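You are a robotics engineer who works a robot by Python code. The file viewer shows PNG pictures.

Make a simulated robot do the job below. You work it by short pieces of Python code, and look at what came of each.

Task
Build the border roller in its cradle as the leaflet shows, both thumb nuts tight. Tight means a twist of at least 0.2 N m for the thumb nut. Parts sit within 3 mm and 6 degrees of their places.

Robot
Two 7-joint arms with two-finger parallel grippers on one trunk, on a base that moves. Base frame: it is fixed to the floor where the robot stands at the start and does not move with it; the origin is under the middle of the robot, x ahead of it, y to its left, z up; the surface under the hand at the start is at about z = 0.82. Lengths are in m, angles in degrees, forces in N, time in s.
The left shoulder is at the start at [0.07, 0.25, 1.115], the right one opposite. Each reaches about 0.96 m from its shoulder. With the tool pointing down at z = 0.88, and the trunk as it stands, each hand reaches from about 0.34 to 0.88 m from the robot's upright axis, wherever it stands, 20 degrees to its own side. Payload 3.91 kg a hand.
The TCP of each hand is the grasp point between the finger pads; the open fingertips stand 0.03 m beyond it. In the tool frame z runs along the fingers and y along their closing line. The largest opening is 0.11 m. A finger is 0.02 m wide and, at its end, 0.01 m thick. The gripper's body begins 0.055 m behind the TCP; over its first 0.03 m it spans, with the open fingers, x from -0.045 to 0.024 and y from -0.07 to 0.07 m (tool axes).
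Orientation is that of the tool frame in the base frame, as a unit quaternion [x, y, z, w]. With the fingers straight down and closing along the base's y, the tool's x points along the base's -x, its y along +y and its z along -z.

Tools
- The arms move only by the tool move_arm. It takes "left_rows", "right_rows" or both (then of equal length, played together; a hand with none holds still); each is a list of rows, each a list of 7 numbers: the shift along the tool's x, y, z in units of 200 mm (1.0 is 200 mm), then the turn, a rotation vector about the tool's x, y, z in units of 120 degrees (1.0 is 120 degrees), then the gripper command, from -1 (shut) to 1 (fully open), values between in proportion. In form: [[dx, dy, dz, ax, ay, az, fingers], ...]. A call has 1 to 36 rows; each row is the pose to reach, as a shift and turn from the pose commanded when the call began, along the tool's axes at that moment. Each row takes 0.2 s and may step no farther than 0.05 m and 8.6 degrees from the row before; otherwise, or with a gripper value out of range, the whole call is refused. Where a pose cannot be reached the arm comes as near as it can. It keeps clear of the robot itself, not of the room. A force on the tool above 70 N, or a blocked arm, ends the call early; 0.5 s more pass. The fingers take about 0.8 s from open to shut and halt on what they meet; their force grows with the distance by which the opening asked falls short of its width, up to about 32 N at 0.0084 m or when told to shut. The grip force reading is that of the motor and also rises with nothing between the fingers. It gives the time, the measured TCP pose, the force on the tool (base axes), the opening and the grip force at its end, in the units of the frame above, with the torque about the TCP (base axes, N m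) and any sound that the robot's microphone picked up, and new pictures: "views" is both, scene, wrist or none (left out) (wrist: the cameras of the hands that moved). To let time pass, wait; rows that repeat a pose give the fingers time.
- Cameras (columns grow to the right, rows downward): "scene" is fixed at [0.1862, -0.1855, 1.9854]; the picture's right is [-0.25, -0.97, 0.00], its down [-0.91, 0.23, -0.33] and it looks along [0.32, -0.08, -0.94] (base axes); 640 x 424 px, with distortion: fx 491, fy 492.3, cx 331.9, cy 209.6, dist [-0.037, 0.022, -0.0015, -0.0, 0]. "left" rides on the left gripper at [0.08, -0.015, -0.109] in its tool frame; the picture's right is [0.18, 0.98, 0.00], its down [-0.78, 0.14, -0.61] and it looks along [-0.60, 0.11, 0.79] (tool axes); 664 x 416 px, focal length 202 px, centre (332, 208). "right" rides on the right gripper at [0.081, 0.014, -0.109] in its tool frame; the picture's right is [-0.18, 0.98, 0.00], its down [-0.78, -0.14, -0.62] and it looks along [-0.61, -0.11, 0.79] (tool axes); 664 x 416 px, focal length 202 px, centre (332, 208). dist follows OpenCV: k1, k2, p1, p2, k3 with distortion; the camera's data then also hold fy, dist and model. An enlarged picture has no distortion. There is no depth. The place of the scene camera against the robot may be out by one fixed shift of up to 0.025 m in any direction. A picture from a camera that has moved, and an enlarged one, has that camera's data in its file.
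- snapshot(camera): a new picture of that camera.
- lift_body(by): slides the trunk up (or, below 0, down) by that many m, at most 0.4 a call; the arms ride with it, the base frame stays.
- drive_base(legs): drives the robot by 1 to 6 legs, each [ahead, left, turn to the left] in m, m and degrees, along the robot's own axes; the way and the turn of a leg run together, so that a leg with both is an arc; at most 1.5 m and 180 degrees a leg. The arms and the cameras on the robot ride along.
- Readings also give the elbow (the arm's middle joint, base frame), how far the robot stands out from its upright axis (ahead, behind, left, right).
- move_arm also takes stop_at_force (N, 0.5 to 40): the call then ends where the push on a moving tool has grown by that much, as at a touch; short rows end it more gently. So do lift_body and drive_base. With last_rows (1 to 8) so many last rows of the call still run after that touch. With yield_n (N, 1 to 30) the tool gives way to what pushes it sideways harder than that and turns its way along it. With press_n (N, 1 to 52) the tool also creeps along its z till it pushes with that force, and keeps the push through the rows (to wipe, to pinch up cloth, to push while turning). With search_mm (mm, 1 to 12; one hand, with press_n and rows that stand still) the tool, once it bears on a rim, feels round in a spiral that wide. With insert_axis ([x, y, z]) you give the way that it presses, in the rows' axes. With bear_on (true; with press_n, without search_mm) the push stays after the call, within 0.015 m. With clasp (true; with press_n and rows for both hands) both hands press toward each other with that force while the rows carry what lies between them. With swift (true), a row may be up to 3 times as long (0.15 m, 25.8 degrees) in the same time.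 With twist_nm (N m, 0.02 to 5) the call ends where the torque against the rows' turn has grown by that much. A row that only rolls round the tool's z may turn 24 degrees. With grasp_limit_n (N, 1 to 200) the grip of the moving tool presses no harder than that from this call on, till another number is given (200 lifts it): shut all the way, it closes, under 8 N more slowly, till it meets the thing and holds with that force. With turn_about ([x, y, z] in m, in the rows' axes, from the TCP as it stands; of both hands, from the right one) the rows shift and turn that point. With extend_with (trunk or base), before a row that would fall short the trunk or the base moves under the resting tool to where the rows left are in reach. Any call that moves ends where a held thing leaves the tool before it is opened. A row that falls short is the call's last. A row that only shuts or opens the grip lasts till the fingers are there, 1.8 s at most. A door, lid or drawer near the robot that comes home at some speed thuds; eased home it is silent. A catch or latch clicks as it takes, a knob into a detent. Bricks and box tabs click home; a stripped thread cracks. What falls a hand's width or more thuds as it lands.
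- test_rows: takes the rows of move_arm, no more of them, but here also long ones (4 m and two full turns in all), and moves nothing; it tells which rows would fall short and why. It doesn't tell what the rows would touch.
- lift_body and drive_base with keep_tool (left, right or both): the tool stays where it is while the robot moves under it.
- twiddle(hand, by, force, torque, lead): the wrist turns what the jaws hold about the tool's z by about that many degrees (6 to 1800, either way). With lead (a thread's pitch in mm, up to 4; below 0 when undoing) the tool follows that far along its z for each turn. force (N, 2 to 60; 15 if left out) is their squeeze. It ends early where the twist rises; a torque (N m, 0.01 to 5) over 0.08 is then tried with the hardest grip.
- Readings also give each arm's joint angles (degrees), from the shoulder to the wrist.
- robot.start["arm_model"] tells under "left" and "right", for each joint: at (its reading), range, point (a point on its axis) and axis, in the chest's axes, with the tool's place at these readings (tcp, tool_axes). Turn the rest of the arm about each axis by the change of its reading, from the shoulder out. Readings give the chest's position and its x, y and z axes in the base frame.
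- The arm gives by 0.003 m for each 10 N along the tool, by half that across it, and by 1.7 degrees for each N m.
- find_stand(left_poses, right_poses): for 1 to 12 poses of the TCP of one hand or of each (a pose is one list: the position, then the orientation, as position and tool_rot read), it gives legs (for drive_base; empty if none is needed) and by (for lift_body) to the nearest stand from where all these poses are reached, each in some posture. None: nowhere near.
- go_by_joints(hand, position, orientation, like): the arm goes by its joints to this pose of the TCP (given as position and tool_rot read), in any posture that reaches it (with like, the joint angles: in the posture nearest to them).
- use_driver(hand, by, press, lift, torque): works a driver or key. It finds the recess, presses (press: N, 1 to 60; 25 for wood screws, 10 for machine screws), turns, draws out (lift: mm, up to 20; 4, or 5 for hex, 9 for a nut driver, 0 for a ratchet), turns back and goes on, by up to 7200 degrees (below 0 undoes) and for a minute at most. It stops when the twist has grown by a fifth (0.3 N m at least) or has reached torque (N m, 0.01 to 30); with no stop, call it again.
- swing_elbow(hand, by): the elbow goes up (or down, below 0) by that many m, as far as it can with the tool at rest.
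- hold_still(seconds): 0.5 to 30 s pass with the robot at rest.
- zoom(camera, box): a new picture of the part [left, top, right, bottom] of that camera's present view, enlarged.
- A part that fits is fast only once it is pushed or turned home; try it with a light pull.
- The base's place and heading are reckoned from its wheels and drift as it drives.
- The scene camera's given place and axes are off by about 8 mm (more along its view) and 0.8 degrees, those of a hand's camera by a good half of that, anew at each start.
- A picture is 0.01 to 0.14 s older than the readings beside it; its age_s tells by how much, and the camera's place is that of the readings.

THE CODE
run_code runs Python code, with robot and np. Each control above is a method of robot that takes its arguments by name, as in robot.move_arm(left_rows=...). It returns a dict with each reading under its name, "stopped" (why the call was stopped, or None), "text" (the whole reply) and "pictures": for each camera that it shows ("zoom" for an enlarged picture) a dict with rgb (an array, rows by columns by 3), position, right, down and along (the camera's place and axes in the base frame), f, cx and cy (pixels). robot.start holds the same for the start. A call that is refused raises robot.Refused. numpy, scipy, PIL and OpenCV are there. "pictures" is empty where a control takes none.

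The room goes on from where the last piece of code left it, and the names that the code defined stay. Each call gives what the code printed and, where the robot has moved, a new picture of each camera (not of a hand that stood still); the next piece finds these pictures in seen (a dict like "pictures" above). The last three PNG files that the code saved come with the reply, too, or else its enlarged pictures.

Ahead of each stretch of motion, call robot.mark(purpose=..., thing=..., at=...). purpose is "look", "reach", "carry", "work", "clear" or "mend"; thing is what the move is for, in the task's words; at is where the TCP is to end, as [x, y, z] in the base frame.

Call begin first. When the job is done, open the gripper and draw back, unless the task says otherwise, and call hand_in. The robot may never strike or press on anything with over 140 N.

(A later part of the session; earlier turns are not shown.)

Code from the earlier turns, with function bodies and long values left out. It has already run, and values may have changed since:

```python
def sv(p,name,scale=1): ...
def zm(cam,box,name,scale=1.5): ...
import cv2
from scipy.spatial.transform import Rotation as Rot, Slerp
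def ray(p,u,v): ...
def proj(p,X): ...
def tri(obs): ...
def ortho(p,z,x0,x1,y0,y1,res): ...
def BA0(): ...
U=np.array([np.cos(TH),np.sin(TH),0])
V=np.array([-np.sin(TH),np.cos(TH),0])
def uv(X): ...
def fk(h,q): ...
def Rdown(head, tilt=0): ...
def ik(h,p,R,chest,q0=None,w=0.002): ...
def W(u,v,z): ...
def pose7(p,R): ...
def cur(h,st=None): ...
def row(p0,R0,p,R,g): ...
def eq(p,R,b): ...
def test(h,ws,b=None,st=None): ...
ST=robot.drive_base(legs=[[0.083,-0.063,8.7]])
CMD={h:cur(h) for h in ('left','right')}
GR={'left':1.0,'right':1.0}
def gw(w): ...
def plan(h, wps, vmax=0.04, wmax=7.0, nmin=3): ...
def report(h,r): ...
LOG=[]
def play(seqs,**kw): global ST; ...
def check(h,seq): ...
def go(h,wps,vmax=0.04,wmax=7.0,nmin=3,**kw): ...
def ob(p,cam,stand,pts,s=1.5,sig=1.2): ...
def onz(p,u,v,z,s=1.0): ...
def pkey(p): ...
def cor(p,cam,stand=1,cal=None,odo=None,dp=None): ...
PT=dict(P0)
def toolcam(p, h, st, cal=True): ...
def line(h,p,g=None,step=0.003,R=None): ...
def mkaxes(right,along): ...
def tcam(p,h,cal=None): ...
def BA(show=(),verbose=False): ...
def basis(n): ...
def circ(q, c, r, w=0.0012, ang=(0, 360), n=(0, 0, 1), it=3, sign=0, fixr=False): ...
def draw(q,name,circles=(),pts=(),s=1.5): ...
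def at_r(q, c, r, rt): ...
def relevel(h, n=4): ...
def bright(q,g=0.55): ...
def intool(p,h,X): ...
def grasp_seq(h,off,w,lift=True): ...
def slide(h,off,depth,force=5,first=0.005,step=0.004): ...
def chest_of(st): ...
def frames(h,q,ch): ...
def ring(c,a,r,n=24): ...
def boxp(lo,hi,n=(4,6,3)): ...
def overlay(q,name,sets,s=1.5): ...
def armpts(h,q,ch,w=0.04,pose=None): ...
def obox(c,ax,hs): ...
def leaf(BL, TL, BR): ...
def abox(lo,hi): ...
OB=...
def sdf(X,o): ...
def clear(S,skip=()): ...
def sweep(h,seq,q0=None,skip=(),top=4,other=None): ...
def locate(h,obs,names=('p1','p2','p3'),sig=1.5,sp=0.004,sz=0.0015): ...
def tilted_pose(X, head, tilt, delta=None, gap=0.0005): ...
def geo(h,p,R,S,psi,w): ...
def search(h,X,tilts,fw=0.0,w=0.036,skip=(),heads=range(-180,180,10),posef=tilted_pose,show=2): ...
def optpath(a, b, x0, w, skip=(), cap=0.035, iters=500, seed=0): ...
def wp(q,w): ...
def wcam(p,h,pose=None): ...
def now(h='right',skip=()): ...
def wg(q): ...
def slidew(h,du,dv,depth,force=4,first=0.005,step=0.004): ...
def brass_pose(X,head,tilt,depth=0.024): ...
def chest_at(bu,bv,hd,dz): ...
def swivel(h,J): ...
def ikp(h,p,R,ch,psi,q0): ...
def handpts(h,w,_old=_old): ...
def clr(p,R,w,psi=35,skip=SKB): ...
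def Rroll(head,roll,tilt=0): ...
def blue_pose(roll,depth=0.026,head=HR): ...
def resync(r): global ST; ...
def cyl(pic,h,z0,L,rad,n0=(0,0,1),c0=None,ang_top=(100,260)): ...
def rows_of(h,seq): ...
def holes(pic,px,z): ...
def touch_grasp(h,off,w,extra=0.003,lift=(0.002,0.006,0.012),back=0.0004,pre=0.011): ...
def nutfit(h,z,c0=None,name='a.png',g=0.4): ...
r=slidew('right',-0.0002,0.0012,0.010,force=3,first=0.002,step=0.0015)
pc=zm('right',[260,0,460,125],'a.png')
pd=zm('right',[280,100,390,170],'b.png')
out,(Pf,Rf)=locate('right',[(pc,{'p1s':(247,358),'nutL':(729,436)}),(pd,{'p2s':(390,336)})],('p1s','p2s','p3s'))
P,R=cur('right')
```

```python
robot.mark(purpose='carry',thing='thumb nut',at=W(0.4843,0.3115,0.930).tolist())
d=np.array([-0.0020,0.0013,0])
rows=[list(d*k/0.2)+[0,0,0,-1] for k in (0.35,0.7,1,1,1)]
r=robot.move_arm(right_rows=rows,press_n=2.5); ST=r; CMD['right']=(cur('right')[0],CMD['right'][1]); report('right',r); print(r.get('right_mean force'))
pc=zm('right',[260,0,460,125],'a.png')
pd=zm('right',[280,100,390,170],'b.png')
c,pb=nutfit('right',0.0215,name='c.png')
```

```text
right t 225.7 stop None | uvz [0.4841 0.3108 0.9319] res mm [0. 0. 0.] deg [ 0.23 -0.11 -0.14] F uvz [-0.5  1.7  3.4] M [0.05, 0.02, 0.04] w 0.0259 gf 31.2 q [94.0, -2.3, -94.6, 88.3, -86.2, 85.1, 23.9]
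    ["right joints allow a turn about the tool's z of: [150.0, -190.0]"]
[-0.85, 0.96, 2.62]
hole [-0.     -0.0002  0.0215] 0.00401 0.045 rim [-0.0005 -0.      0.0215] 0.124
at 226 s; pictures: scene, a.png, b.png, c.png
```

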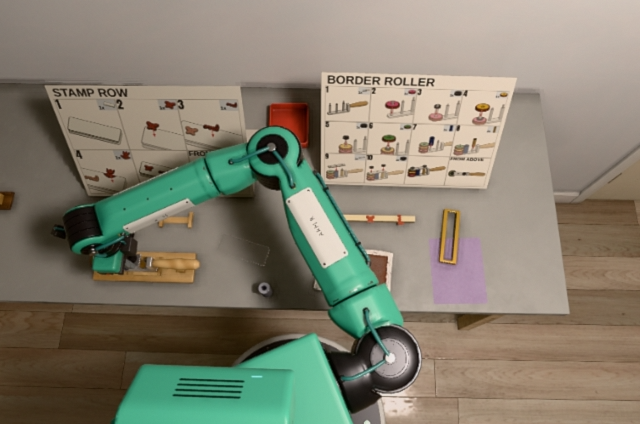

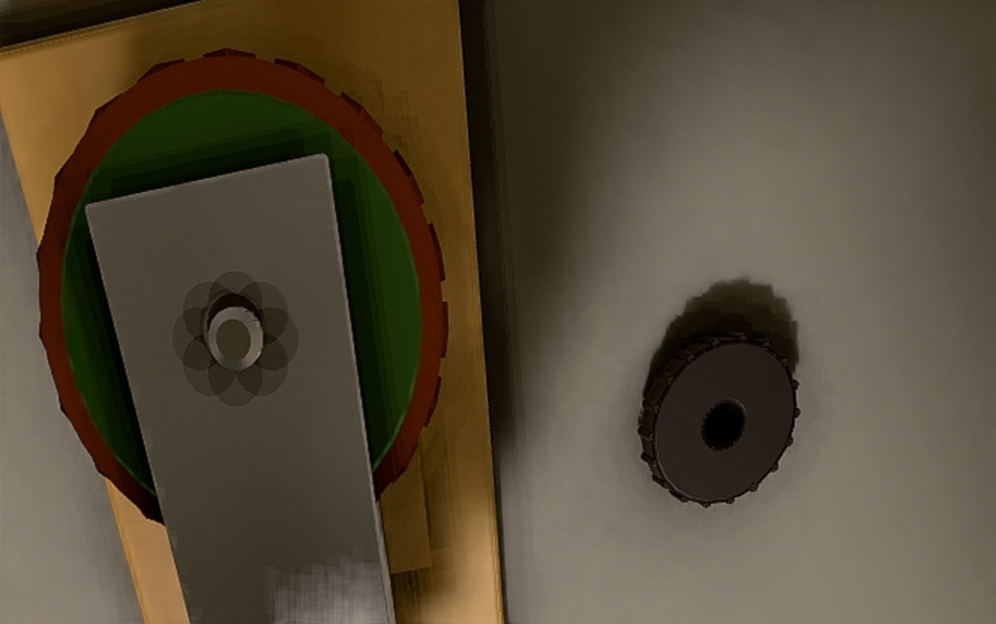

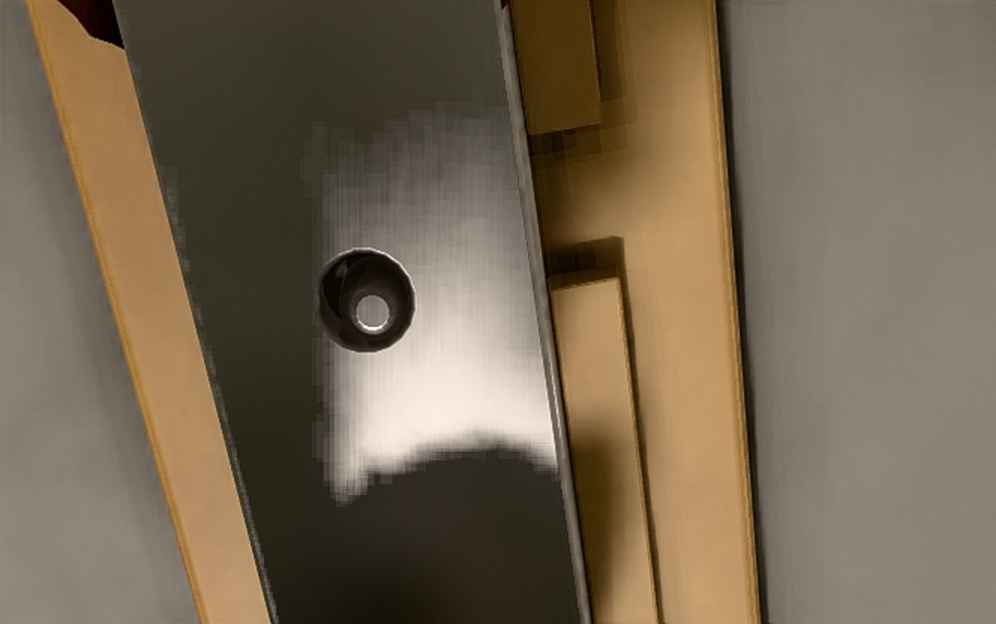

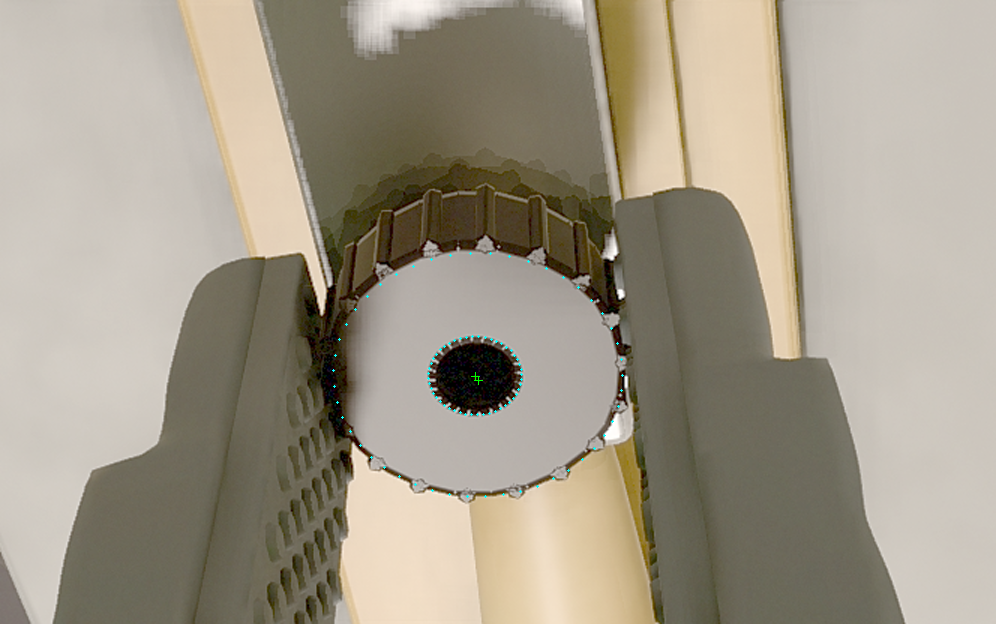

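```python
out,(Pf,Rf)=locate('right',[(pc,{'p1s':(234,339),'nutL':(724,425)}),(pd,{'p2s':(372,312)})],('p1s','p2s','p3s'))
P,R=cur('right'); print(uv(P+R@out['p3s']))
t=tcam(pb,'right')
top=onz(t,486,244,0.0215,1.5); print(top)
for z in (0.029,0.030,0.031,0.032): print(z,onz(t,486,188,z,1.5))
```

```text
pose fix mm [ 2.6 -3.4 -1.3] deg [ 0.1  -0.16  0.19] res [-0.3  1.5  0.5 -0.6  0.  -0.8]
{'p1s': array([0.0789, 0.0015, 0.029 ]), 'p2s': array([0.0392, 0.0008, 0.0366]), 'p3s': array([-0.0006,  0.0002,  0.029 ])}
[0.4844 0.3103 0.9029]
[0.0125 0.003  0.0215]
0.029 [0.0137 0.0032 0.029 ]
0.03 [0.0132 0.0031 0.03  ]
0.031 [0.0127 0.0031 0.031 ]
0.032 [0.0122 0.003  0.032 ]
at 226 s; pictures: none, as the robot has not moved
```

```python
p0,R0=CMD['right']
for sgn in (1,-1):
    seq=[(p0-[0,0,0.008],R0@Rot.from_rotvec([0,0,np.radians(a*sgn)]).as_matrix(),gw(0.036)) for a in np.arange(10,(150 if sgn>0 else 190),10)]
    sweep('right',seq,top=8)
```

```text
right 14 rows; ik err 0.0 end q [ 96.  -2. -98.  88. -83.  81. 163.] [(('fing', 'handle'), 12, 3), (('body', 'handle'), 97, 0), (('cam', 'handle'), 144, 13), (('elbow', 'leafL'), 148, 0), (('j7', 'handle'), 167, 0), (('cam', 'ribL2'), 167, 6), (('fing', 'leafL'), 168, 1), (('fing', 'baseL'), 169, 1)]
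right 18 rows; ik err 0.0 end q [  91.   -2.  -93.   88.  -88.   87. -157.] [(('fing', 'handle'), 12, 4), (('body', 'handle'), 97, 15), (('elbow', 'leafL'), 143, 17), (('cam', 'handle'), 143, 17), (('j7', 'handle'), 167, 0), (('elbow', 'leafR'), 167, 17), (('fing', 'leafL'), 168, 1), (('fing', 'baseL'), 169, 1)]
at 226 s; pictures: none, as the robot has not moved
```

```python
robot.mark(purpose='work',thing='thumb nut',at=W(0.4843,0.3108,0.9315).tolist())
rows=[[0,0,0,0,0,a/120,-1] for a in (8,22,40,58,76,94,112,128,138)]
try:
    r=robot.move_arm(right_rows=rows,press_n=4,twist_nm=0.15)
except robot.Refused as e:
    print('refused',e); r=None
if r:
    ST=r; CMD['right']=cur('right'); report('right',r)
    c,pb=nutfit('right',0.0215,name='c.png')
```

```text
right t 227.9 stop None | uvz [0.4843 0.3106 0.9295] res mm [0. 0. 0.] deg [0. 0. 0.] F uvz [-1.  -1.3 -0.6] M [-0.06, 0.01, -0.01] w 0.0259 gf 31.9 q [96.7, -2.6, -97.7, 88.2, -83.1, 81.9, 161.4]
    ["right joints allow a turn about the tool's z of: [10.0, -330.0]"]
hole [-0.0004  0.0001  0.0215] 0.00367 0.109 rim [-0.0007 -0.      0.0215] 0.154
at 228 s; pictures: scene, right, c.png
```

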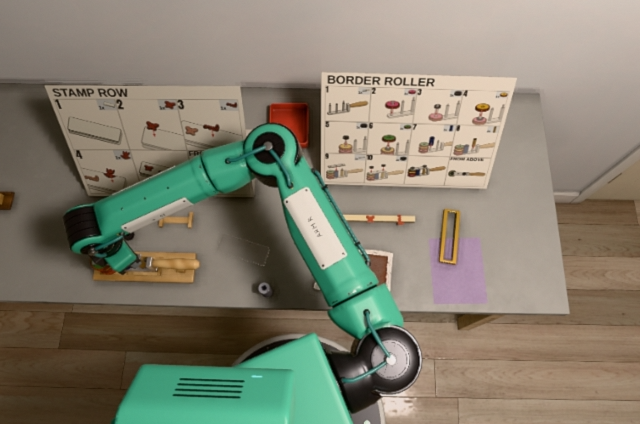

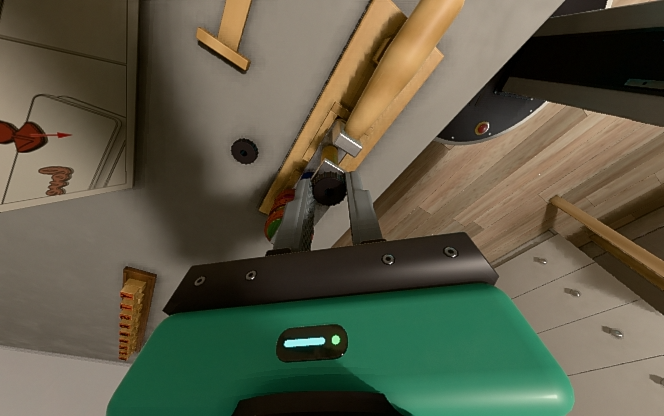

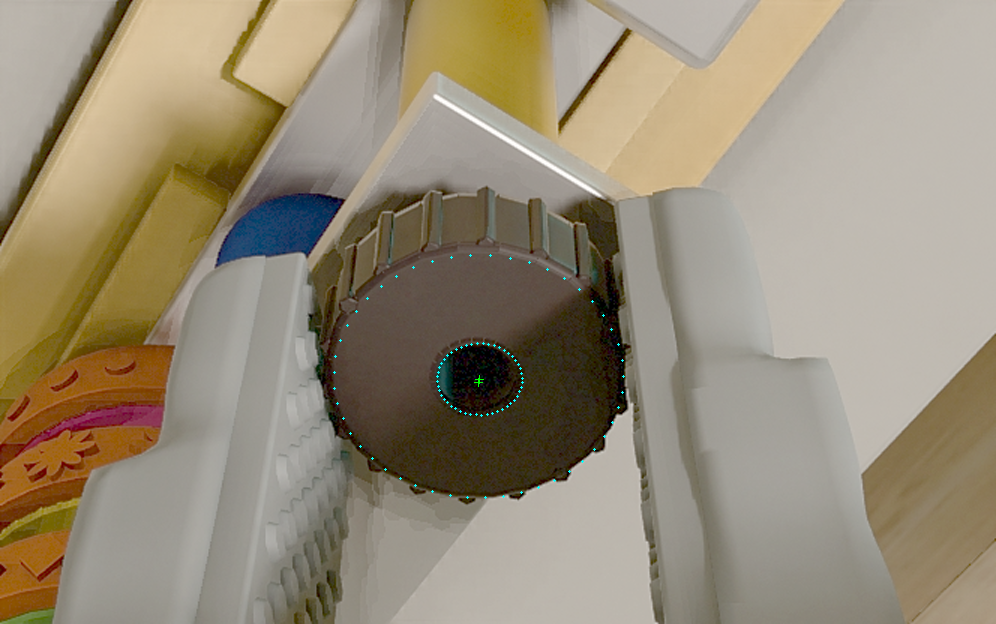

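```python
robot.mark(purpose='work',thing='thumb nut',at=W(0.4843,0.3106,0.9275).tolist())
r=robot.twiddle(hand='right',by=720,lead=1.0,force=15,torque=0.3)
ST=r; CMD['right']=cur('right'); GR['right']=gw(r['right_width']); report('right',r)
c,pb=nutfit('right',0.0215,name='c.png')
```

```text
right t 280.9 stop None | uvz [0.4833 0.3085 0.9277] res mm [0. 0. 0.] deg [0. 0. 0.] F uvz [ 0.3 -0.4  0.1] M [0.01, -0.03, 0.03] w 0.0411 gf 0.1 q [91.7, -2.1, -92.6, 88.4, -88.2, 87.4, -17.4]
    ['fingers rolled: 720.0', 'strokes: 6']
hole [0.0001 0.0001 0.0215] 0.00361 0.093 rim [0.0001 0.0002 0.0215] 0.087
at 281 s; pictures: scene, right, c.png
```

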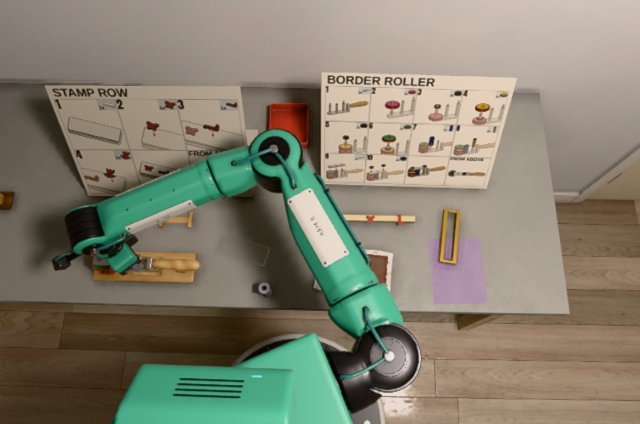

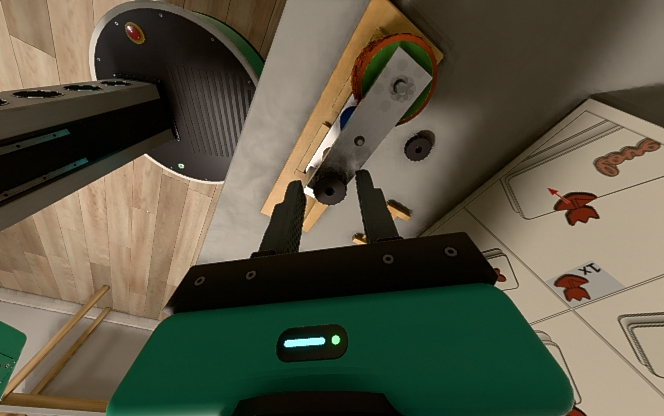

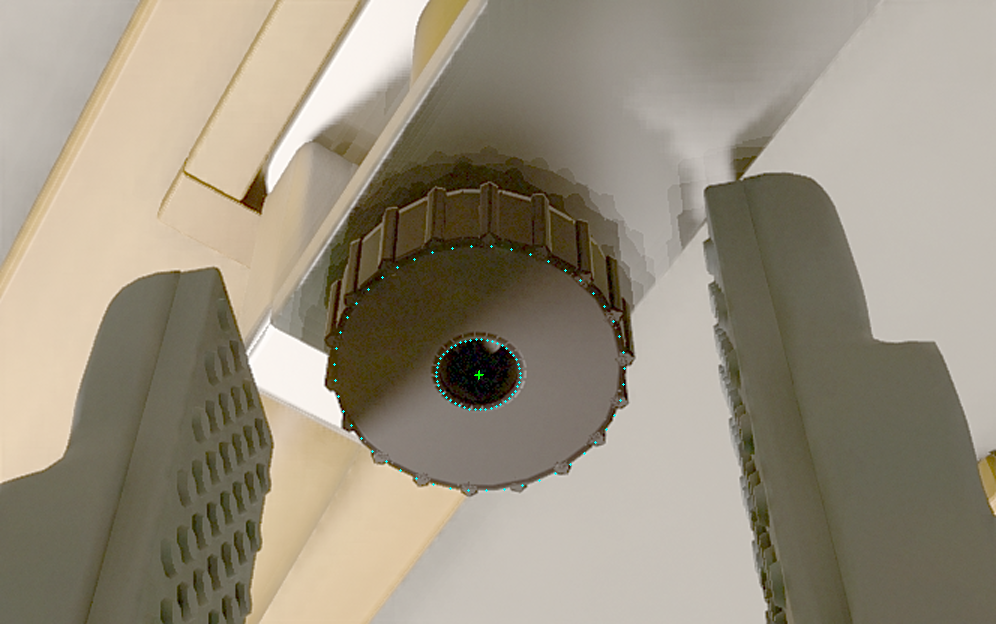

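```python
robot.mark(purpose='work',thing='thumb nut',at=W(0.4835,0.309,0.926).tolist())
r=robot.move_arm(right_rows=[[0,0,-0.0015/0.2,0,0,0,gw(0.036)]]); ST=r; CMD['right']=cur('right'); report('right',r)
r=robot.twiddle(hand='right',by=1800,lead=1.0,force=15,torque=0.32)
ST=r; CMD['right']=cur('right'); GR['right']=gw(r['right_width']); report('right',r)
c,pb=nutfit('right',0.023,name='c.png')
```

```text
right t 281.5 stop None | uvz [0.4847 0.31   0.9295] res mm [0. 0. 0.] deg [0. 0. 0.] F uvz [-0.  -0.2 -0.8] M [-0.03, -0.01, 0.0] w 0.036 gf 0.1 q [91.8, -2.1, -92.5, 88.3, -88.1, 87.6, -17.5]
    ["right joints allow a turn about the tool's z of: [190.0, -150.0]"]
right t 338.1 stop the twist at the wrist rose to the torque asked for | uvz [0.4838 0.3087 0.9285] res mm [0. 0. 0.] deg [0. 0. 0.] F uvz [ 0.4 -1.1 -0.4] M [-0.01, -0.03, 0.01] w 0.0405 gf 0.2 q [91.7, -2.2, -92.7, 88.1, -87.7, 87.6, 63.5]
    ['fingers rolled: 798.0', 'strokes: 7', 'stopped: the twist at the wrist rose to the torque asked for']
hole [0.0009 0.     0.023 ] 0.00368 0.107 rim [0.001 0.    0.023] 0.107
at 338 s; pictures: scene, right, c.png
```

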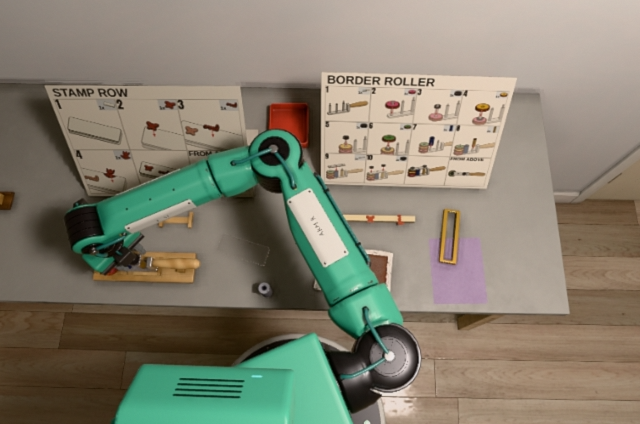

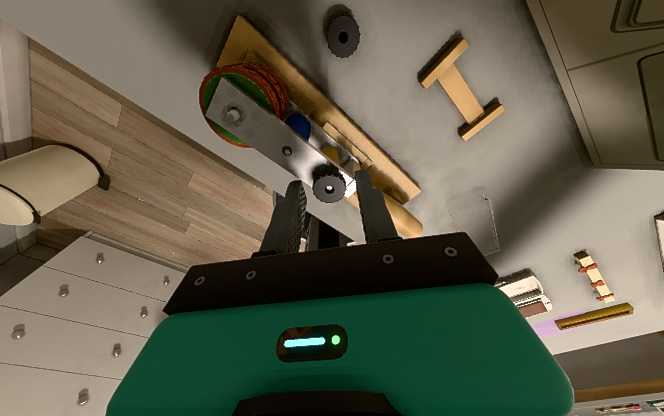

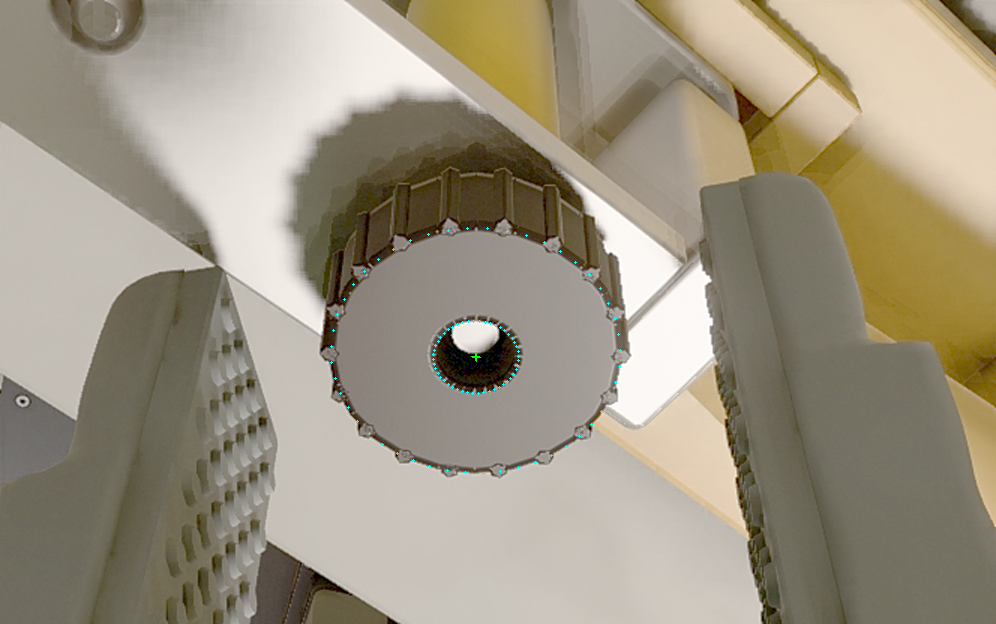

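```python
t=tcam(pb,'right'); P,R=cur('right')
for z in (0.023,0.024,0.025,0.026): 
    c_,r_,m_,_=circ(bright(t,0.4),onz(t,476,355,z,1.5),0.0125,w=0.001,it=4,ang=(0,360)); print(z,c_,round(r_,5),round(m_*1000,3))
for z in (0.026,0.027,0.028,0.029): print('tip',z,onz(t,476,335,z,1.5))
pe=zm('right',[195,70,355,170],'a.png')
pf=zm('right',[290,0,400,70],'b.png')
print(proj(wcam(pe,'right'),np.array([PT[k] for k in ('p1s','p2s')]))*1.5)
```

```text
0.023 [0.0008 0.     0.023 ] 0.01237 0.134
0.024 [ 0.0002 -0.0001  0.024 ] 0.01246 0.14
0.025 [-0.0004 -0.0002  0.025 ] 0.01255 0.121
0.026 [-0.001  -0.0004  0.026 ] 0.01264 0.125
tip 0.026 [0.0014 0.0001 0.026 ]
tip 0.027 [ 0.0007 -0.      0.027 ]
tip 0.028 [ 0.0001 -0.0001  0.028 ]
tip 0.029 [-0.0005 -0.0003  0.029 ]
[[266.8513 286.9863]
 [609.8287 505.5718]]
at 338 s; pictures: a.png, b.png
```

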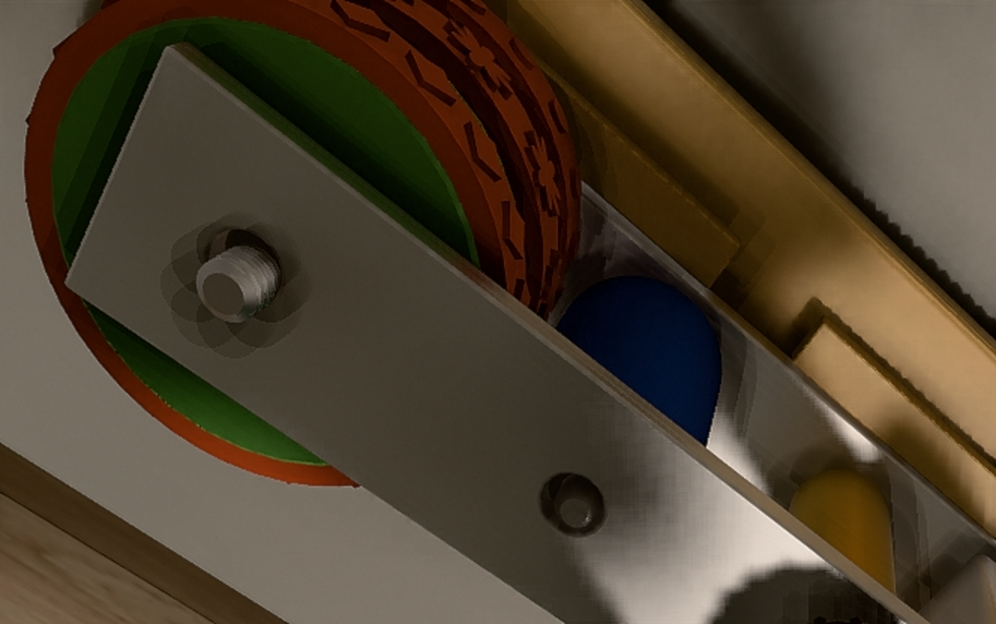

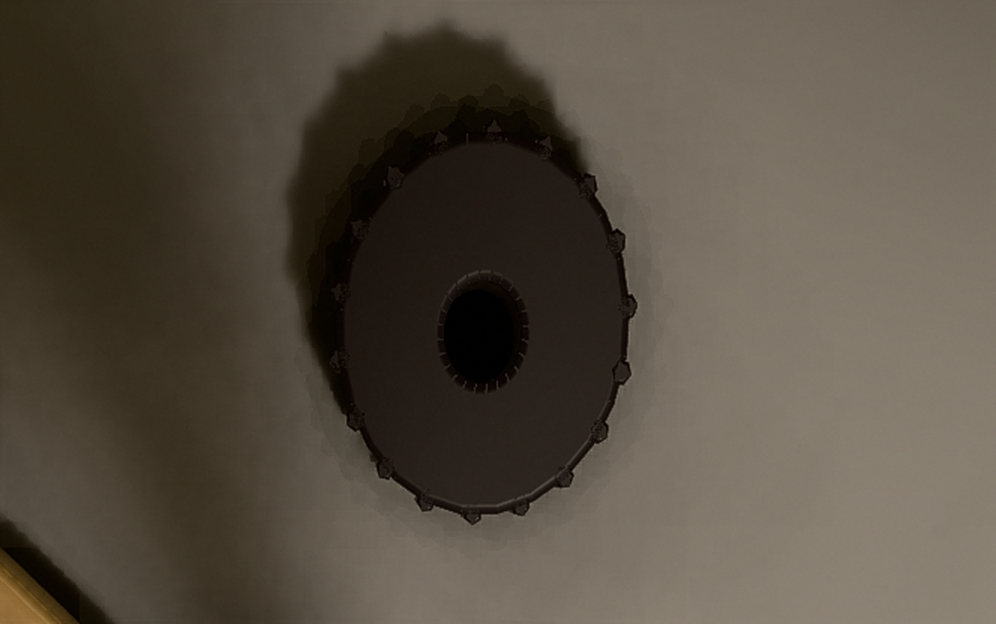

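```python
out2,(P2,R2)=locate('right',[(pe,{'p1s':(222,295),'p2s':(574,512)}),(pf,{'nutL':(483,331)}),(pb,{'p3s':(476,335)})],('p1s','p2s','p3s','nutL'),sz=0.003)
def tri2(obs):
    A=np.zeros((3,3)); b=np.zeros(3)
    for q,(u,v) in obs:
        o,d=ray(q,u/1.5,v/1.5); d=d/np.linalg.norm(d); M=np.eye(3)-np.outer(d,d); A+=M; b+=M@o
    X=np.linalg.solve(A,b); return X,[np.round(proj(q,X)[0]*1.5-px,1) for q,px in obs]
qa=wcam(pc,'right',(Pf,Rf)); qb=wcam(pe,'right',(P2,R2))
for n,a,b in [('cornerNear',(86,207),(66,287)),('cornerFar',(325,156),(169,46)),('stud',(234,339),(222,295))]:
    X,e=tri2([(qa,a),(qb,b)]); print(n,uv(X),e)
X,e=tri2([(wcam(pd,'right',(Pf,Rf)),(366,299)),(qb,(573,504))]); print('hole2',uv(X),e)
X,e=tri2([(wcam(pd,'right',(Pf,Rf)),(372,312)),(qb,(574,512))]); print('pin',uv(X),e)
qn=wcam(pb,'right',(P2,R2))
for z in (0.903,0.904,0.905,0.906): print(z,uv(onz(qn,476,355,z,1.5)), uv(PT['p3s']))
```

```text
pose fix mm [ 2.4 -2.8 -1.6] deg [-0.01 -0.02 -0.17] res [ 0.7 -0.8  1.2  0.2 -0.4 -0.3 -1.   0.9]
{'p1s': array([ 0.0634, -0.0502,  0.0239]), 'p2s': array([ 0.0326, -0.0252,  0.0322]), 'p3s': array([0.0017, 0.    , 0.0253]), 'nutL': array([0.0913, 0.0273, 0.0957])}
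cornerNear [0.4741 0.4012 0.8931] [array([-0.1,  0.7]), array([-0.5, -0.7])]
cornerFar [0.5016 0.4011 0.8924] [array([ 0.6, -2.3]), array([1.4, 2.4])]
stud [0.4884 0.3866 0.9024] [array([-0.3,  1.4]), array([-0.8, -1.4])]
hole2 [0.4872 0.3473 0.8921] [array([ 0.5, -1.7]), array([0.5, 1.1])]
pin [0.4877 0.3469 0.8948] [array([ 0.3, -1.2]), array([0.4, 0.8])]
0.903 [0.4864 0.3062 0.903 ] [0.4871 0.3069 0.9016]
0.904 [0.4869 0.3066 0.904 ] [0.4871 0.3069 0.9016]
0.905 [0.4874 0.307  0.905 ] [0.4871 0.3069 0.9016]
0.906 [0.4879 0.3074 0.906 ] [0.4871 0.3069 0.9016]
at 338 s; pictures: none, as the robot has not moved
```

```python
def ortho(q,c,z,half=0.03,n=600,g=0.5):
    a=np.linspace(-half,half,n); A,B=np.meshgrid(a,a)
    X=np.array([c[0],c[1],z])+(-B.ravel())[:,None]*U+(-A.ravel())[:,None]*V
    px=proj(q,X).astype(np.float32)-0.5
    im=cv2.remap(q['rgb'],px[:,0].reshape(n,n),px[:,1].reshape(n,n),cv2.INTER_CUBIC)
    im=(255*(im/255.)**g).astype(np.uint8).copy()
    s=n/(2*half)
    cv2.circle(im,(n//2,n//2),int(0.0128*s),(0,255,255),1); cv2.drawMarker(im,(n//2,n//2),(0,255,0),cv2.MARKER_CROSS,9,1)
    for k in range(-25,26,5):
        cv2.line(im,(int(n/2+k*0.001*s),0),(int(n/2+k*0.001*s),8),(255,0,0),1); cv2.line(im,(0,int(n/2+k*0.001*s)),(8,int(n/2+k*0.001*s)),(255,0,0),1)
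    return im
i1=ortho(qn,PT['p3s'],0.8925,g=0.7); i2=ortho(wcam(pf,'right',(P2,R2)),PT['nutL'],0.820)
sv(np.hstack([i1,i2]),'a.png')
sv(pb,'b.png',1.5)
```

```text
at 338 s; pictures: a.png, b.png
```

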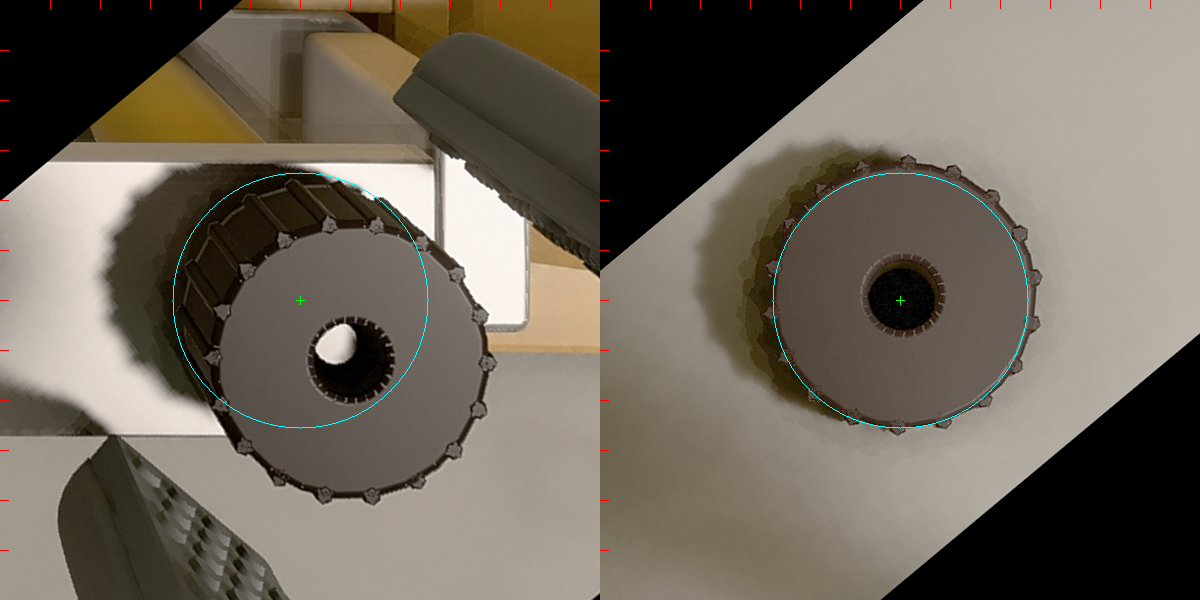

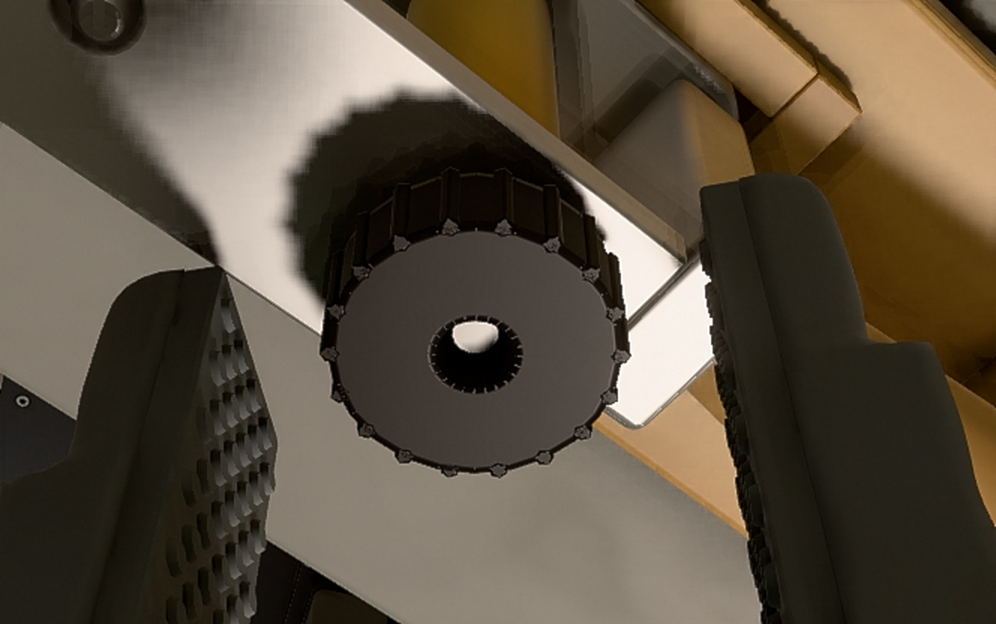

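```python
print({k:OB[k] for k in OB})
P,R=cur('right'); print(np.degrees(np.arctan2(-R[1,0],-R[0,0])))
print(uv(P+R@out2['nutL']))
```

```text
{'leafL': (array([0.7432, 0.2665, 0.953 ]), array([[-0.0024,  1.    ,  0.    ],
       [ 0.4918,  0.    ,  0.8707],
       [ 0.8707,  0.0021, -0.4918]]), array([0.2105, 0.1505, 0.003 ])), 'leafR': (array([ 0.7785, -0.3235,  0.9525]), array([[-0.0178, -0.9998,  0.    ],
       [ 0.4983, -0.01  ,  0.867 ],
       [ 0.8668, -0.0154, -0.4984]]), array([0.211 , 0.1505, 0.003 ])), 'baseL': (array([0.764 , 0.2665, 0.812 ]), array([[1., 0., 0.],
       [0., 1., 0.],
       [0., 0., 1.]]), array([0.096 , 0.2105, 0.012 ])), 'baseR': (array([ 0.7985, -0.323 ,  0.812 ]), array([[1., 0., 0.],
       [0., 1., 0.],
       [0., 0., 1.]]), array([0.0985, 0.212 , 0.012 ])), 'wall': (array([1.249, 0.   , 1.   ]), array([[ 1.   , -0.012,  0.   ],
       [ 0.012,  1.   ,  0.   ],
       [ 0.   ,  0.   ,  1.   ]]), array([0.25, 3.  , 2.  ])), 'tray': (array([ 0.861 , -0.0275,  0.8285]), array([[1., 0., 0.],
       [0., 1., 0.],
       [0., 0., 1.]]), array([0.061 , 0.0525, 0.0285])), 'roll': (array([0.4305, 0.0115, 0.836 ]), array([[1., 0., 0.],
       [0., 1., 0.],
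       [0., 0., 1.]]), array([0.0145, 0.0145, 0.036 ])), 'handle': (array([0.487 , 0.2275, 0.841 ]), array([[1., 0., 0.],
       [0., 1., 0.],
       [0., 0., 1.]]), array([0.015 , 0.0625, 0.041 ])), 'rail': (array([ 0.6 , -0.27,  0.83]), array([[1., 0., 0.],
       [0., 1., 0.],
       [0., 0., 1.]]), array([0.02, 0.12, 0.03])), 'ink': (array([ 0.475, -0.205,  0.825]), array([[1., 0., 0.],
       [0., 1., 0.],
       [0., 0., 1.]]), array([0.075, 0.105, 0.025])), 'ribL': (array([0.7984, 0.145 , 0.918 ]), array([[-0.2977,  0.    ,  0.9546],
       [ 0.    ,  1.    ,  0.    ],
       [ 0.9546,  0.    ,  0.2977]]), array([0.1058, 0.004 , 0.02  ])), 'ribL2': (array([0.7984, 0.394 , 0.918 ]), array([[-0.2977,  0.    ,  0.9546],
       [ 0.    ,  1.    ,  0.    ],
       [ 0.9546,  0.    ,  0.2977]]), array([0.1058, 0.004 , 0.02  ]))}
-144.25295375517857
[0.5623 0.3603 0.8315]
at 338 s; pictures: none, as the robot has not moved
```

```python
OB['assy']=(np.array([0.4875,0.347,0.8625]),np.eye(3),np.array([0.0145,0.055,0.043]))
OB['wheels']=(np.array([0.488,0.387,0.854]),np.eye(3),np.array([0.029,0.029,0.034]))
OB['board']=(np.array([0.4875,0.29,0.826]),np.eye(3),np.array([0.04,0.14,0.008]))
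p0,R0=CMD['right']; HS=-14.4
wps=[(p0+[0,0,0.022],R0,gw(0.042)),wp([0.52,0.335,0.955,-95,0],0.044),wp([0.560,0.358,0.93,-40,0],0.044),wp([0.5623,0.3603,0.878,HS,0],0.044)]
s=plan('right',wps,wmax=7.5); print(check('right',s)); sweep('right',s[3:],top=8)
sweep('right',[wp([0.5623,0.3603,0.851,HS,0],0.044)],top=8)
for x in s: print(np.round(uv(x[0]),3),round(np.degrees(np.arctan2(-x[1][1,0],-x[1][0,0]))))
```

```text
every row is in reach
right 17 rows; ik err 0.0 end q [ 87.  -7. -94.  67. -92.  85. -82.] [(('fing', 'assy'), 16, 7), (('fing', 'board'), 28, 16), (('fing', 'wheels'), 31, 10), (('fing', 'handle'), 43, 0), (('body', 'assy'), 46, 16), (('body', 'wheels'), 50, 16), (('body', 'handle'), 64, 16), (('cam', 'assy'), 74, 16)]
right 1 rows; ik err 0.0003 end q [ 86.  -7. -97.  67. -91.  82. -82.] [(('fing', 'board'), 25, 0), (('body', 'wheels'), 28, 0), (('fing', 'wheels'), 34, 0), (('body', 'assy'), 36, 0), (('body', 'handle'), 46, 0), (('cam', 'assy'), 47, 0), (('fing', 'assy'), 49, 0), (('fing', 'handle'), 58, 0)]
[0.484 0.309 0.941] -144
[0.484 0.309 0.951] -141
[0.487 0.311 0.953] -133
[0.492 0.315 0.954] -126
[0.498 0.32  0.954] -119
[0.506 0.325 0.955] -111
[0.513 0.33  0.955] -104
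[0.519 0.334 0.955] -96
[0.525 0.338 0.955] -89
[0.531 0.342 0.953] -81
[0.538 0.346 0.951] -74
[0.545 0.349 0.948] -67
[0.551 0.353 0.943] -59
[0.556 0.355 0.939] -52
[0.559 0.357 0.933] -44
[0.56  0.358 0.927] -37
[0.561 0.359 0.914] -29
[0.562 0.36  0.897] -22
[0.562 0.36  0.883] -16
[0.562 0.36  0.878] -14
at 338 s; pictures: scene
```

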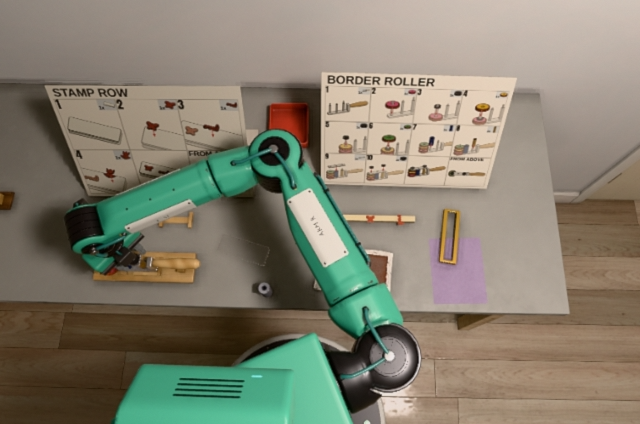

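```python
robot.mark(purpose='reach',thing='thumb nut',at=W(0.5623,0.3603,0.851).tolist())
r=play({'right':s})
c,pb2=nutfit('right',0.0485,name='c.png') if False else (None,None)
pg=zm('right',[277,130,387,200],'a.png')
print(proj(wcam(seen['right'] if False else robot.snapshot(camera='right')['pictures']['right'],'right'),np.array([PT[k] for k in ('p1s','p2s','p3s','nutL')])))
```

```text
right t 342.7 stop None | uvz [0.5602 0.3613 0.8769] res mm [-2.1  1.  -1.1] deg [ 0.2  -0.26  0.26] F uvz [-0.2  0.4 -0.4] M [-0.01, 0.02, -0.01] w 0.0432 gf 0.1 q [86.7, -7.0, -94.4, 68.3, -92.0, 84.7, -81.2]
    ["right joints allow a turn about the tool's z of: [250.0, -90.0]"]
[[363.1514  87.4856]
 [262.7286 102.3637]
 [161.2528 123.8177]
 [326.1184 181.4766]]
at 343 s; pictures: scene, right, a.png
```

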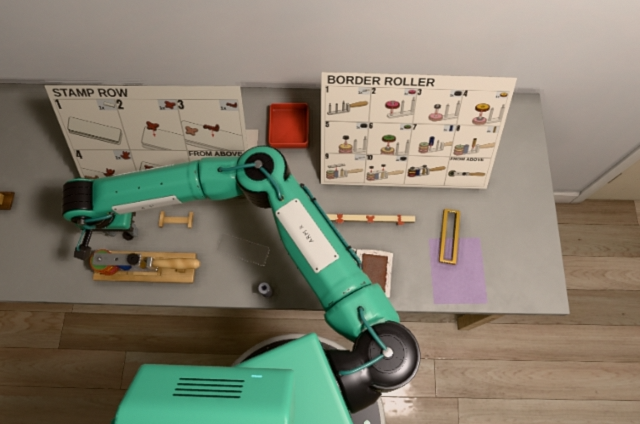

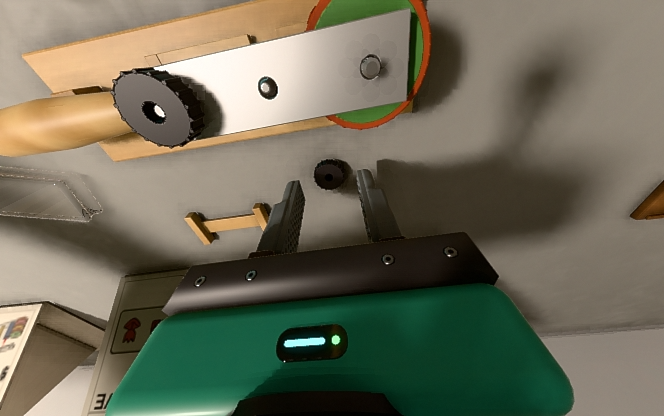

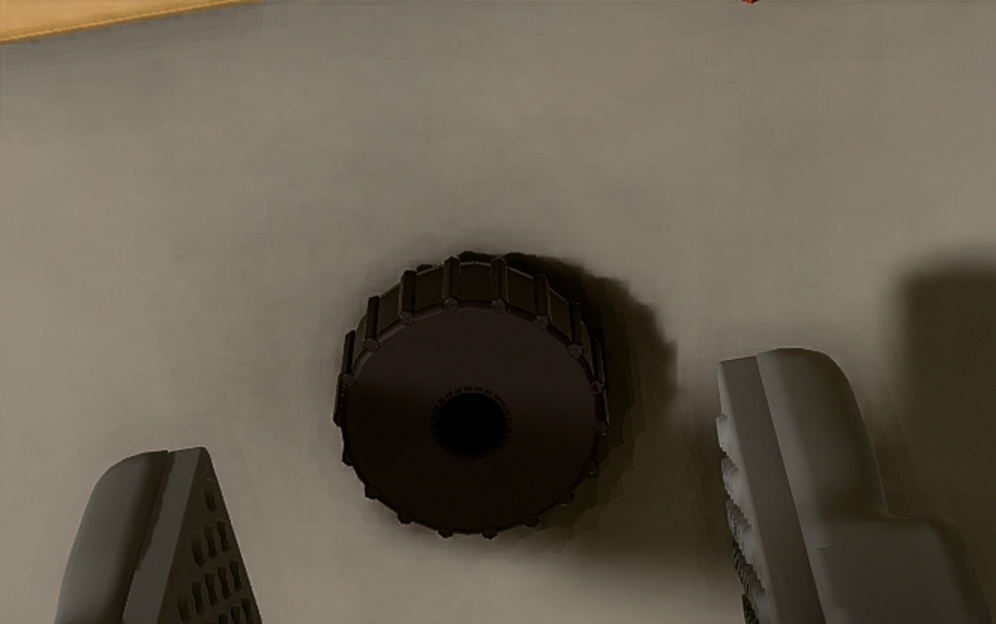

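```python
ph=zm('right',[95,55,245,155],'a.png')
pi_=zm('right',[240,0,440,125],'b.png')
P,R=cur('right'); e=bright(tcam(pg,'right'),0.4)
for z in (0.0455,0.047,0.0485):
    c,r_,m,_=circ(e,onz(e,471,423,z,1.5),0.004,w=0.0008); c2,r2,m2,_=circ(e,c,0.0125,w=0.001,ang=(90,270)); print(z,c,round(r_,5),c2,round(r2,5))
draw(e,'c.png',[(c,r_),(c2,r2)])
```

```text
0.0455 [-0.0004 -0.0008  0.0455] 0.00333 [ 0.     -0.0008  0.0455] 0.01294
0.047 [-0.0012 -0.0009  0.047 ] 0.00336 [-0.0008 -0.0009  0.047 ] 0.01306
0.0485 [-0.0021 -0.0011  0.0485] 0.0034 [-0.0016 -0.0011  0.0485] 0.01319
at 343 s; pictures: a.png, b.png, c.png
```

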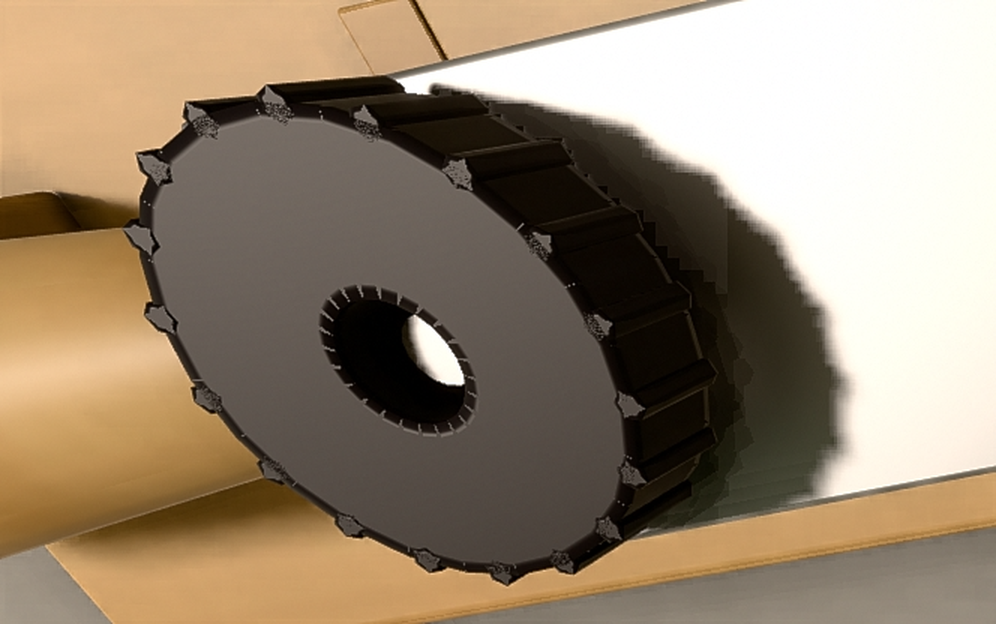

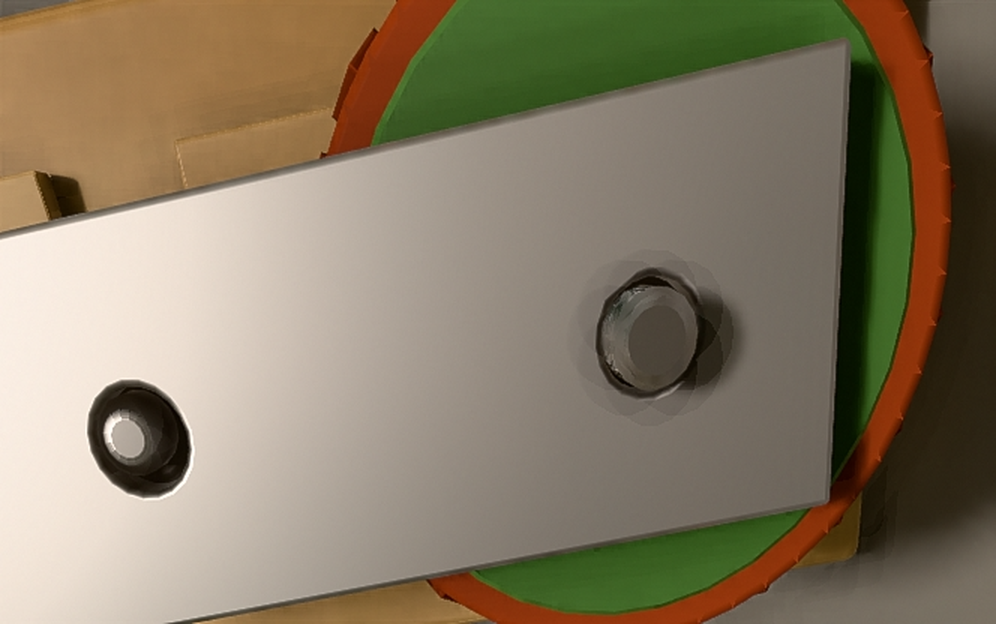

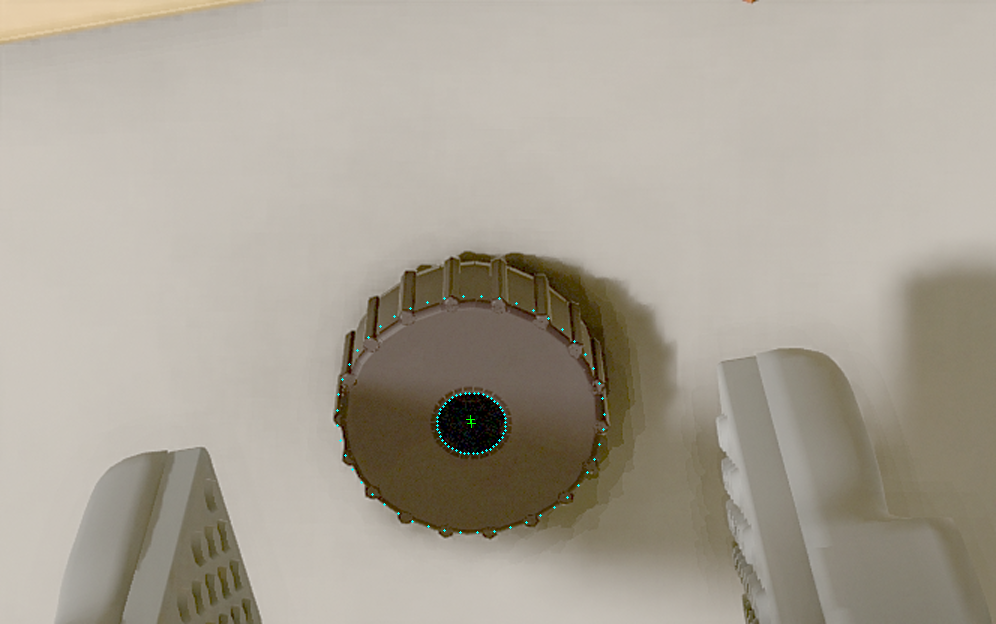

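```python
out3,(P3,R3)=locate('right',[(pi_,{'p1s':(657,340),'p2s':(124,438)}),(pg,{'nutL':(471,423)})],('p1s','p2s','p3s','nutL'),sz=0.003)
qh=wcam(ph,'right',(P3,R3)); qi=wcam(pi_,'right',(P3,R3))
for z in (0.902,0.903,0.904,0.905):
    c,r_,m,_=circ(qh,onz(qh,398,360,z,1.5),0.004,w=0.0005); c2,r2,m2,_=circ(bright(qh,0.6),c,0.012,w=0.0006); print(z,uv(c),round(r_,5),uv(c2),round(r2,5))
draw(qh,'a.png',[(c,r_),(c2,r2)])
X,e=tri2([(qh,(398,360)),(qn,(476,355))]); print('nut top',uv(X),e)
X,e=tri2([(qi,(139,438)),(qb,(573,504))]); print('hole2',uv(X),e)
X,e=tri2([(qi,(124,438)),(qb,(574,512))]); print('pin',uv(X),e)
X,e=tri2([(qi,(846,42)),(qb,(66,287))]); print('corner near',uv(X),e)
X,e=tri2([(qi,(828,499)),(qb,(169,46))]); print('corner far',uv(X),e)
X,e=tri2([(qi,(657,340)),(qb,(222,295))]); print('stud1',uv(X),e)
for z in (0.891,0.8925,0.894):
    print(z,[np.round(uv(onz(qh,u,v,z,1.5))[:2],4) for u,v in [(400,76),(730,1),(650,532),(990,470)]],[np.round(uv(onz(qi,u,v,z,1.5))[:2],4) for u,v in [(2,235),(846,42),(180,622),(828,499)]])
```

```text
pose fix mm [ 4.9 -3.5 -1.9] deg [ 0.18  0.25 -0.3 ] res [ 0.4  1.5 -0.6 -1.2  0.2 -0.6]
{'p1s': array([ 0.0768,  0.0289, -0.0268]), 'p2s': array([ 0.0774, -0.0108, -0.0193]), 'p3s': array([ 0.078 , -0.0506, -0.0268]), 'nutL': array([ 0.    , -0.0007,  0.045 ])}
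0.902 [0.4876 0.3055 0.902 ] 0.00407 [0.4877 0.3054 0.902 ] 0.01229
0.903 [0.4876 0.3063 0.903 ] 0.00402 [0.4876 0.3063 0.903 ] 0.01214
0.904 [0.4875 0.3071 0.904 ] 0.00397 [0.4875 0.3071 0.904 ] 0.01199
0.905 [0.4874 0.3079 0.905 ] 0.00392 [0.4875 0.3079 0.905 ] 0.01184
nut top [0.4872 0.307  0.9043] [array([-6.9, -1.4]), array([-0.8, -3.4])]
hole2 [0.488  0.3476 0.8935] [array([-1.6, -0.2]), array([-0.6, -0.9])]
pin [0.4877 0.347  0.8948] [array([0.5, 0.1]), array([0.2, 0.3])]
corner near [0.4751 0.4005 0.895 ] [array([ 1.7, -0.5]), array([1.1, 0.5])]
corner far [0.502  0.401  0.8932] [array([ 0.1, -0. ]), array([0.1, 0.1])]
stud1 [0.4882 0.3865 0.9022] [array([ 0.4, -0.1]), array([0.3, 0.2])]
0.891 [array([0.4742, 0.3076]), array([0.4744, 0.329 ]), array([0.502 , 0.3063]), array([0.5023, 0.3327])] [array([0.4744, 0.342 ]), array([0.4748, 0.4016]), array([0.5022, 0.3454]), array([0.5025, 0.4017])]
0.8925 [array([0.4743, 0.3086]), array([0.4745, 0.3297]), array([0.5016, 0.3074]), array([0.5019, 0.3333])] [array([0.4745, 0.3425]), array([0.4749, 0.4012]), array([0.5019, 0.3459]), array([0.5022, 0.4012])]
0.894 [array([0.4745, 0.3097]), array([0.4746, 0.3304]), array([0.5013, 0.3084]), array([0.5016, 0.334 ])] [array([0.4746, 0.343 ]), array([0.475 , 0.4007]), array([0.5016, 0.3463]), array([0.5018, 0.4007])]
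at 343 s; pictures: a.png
```

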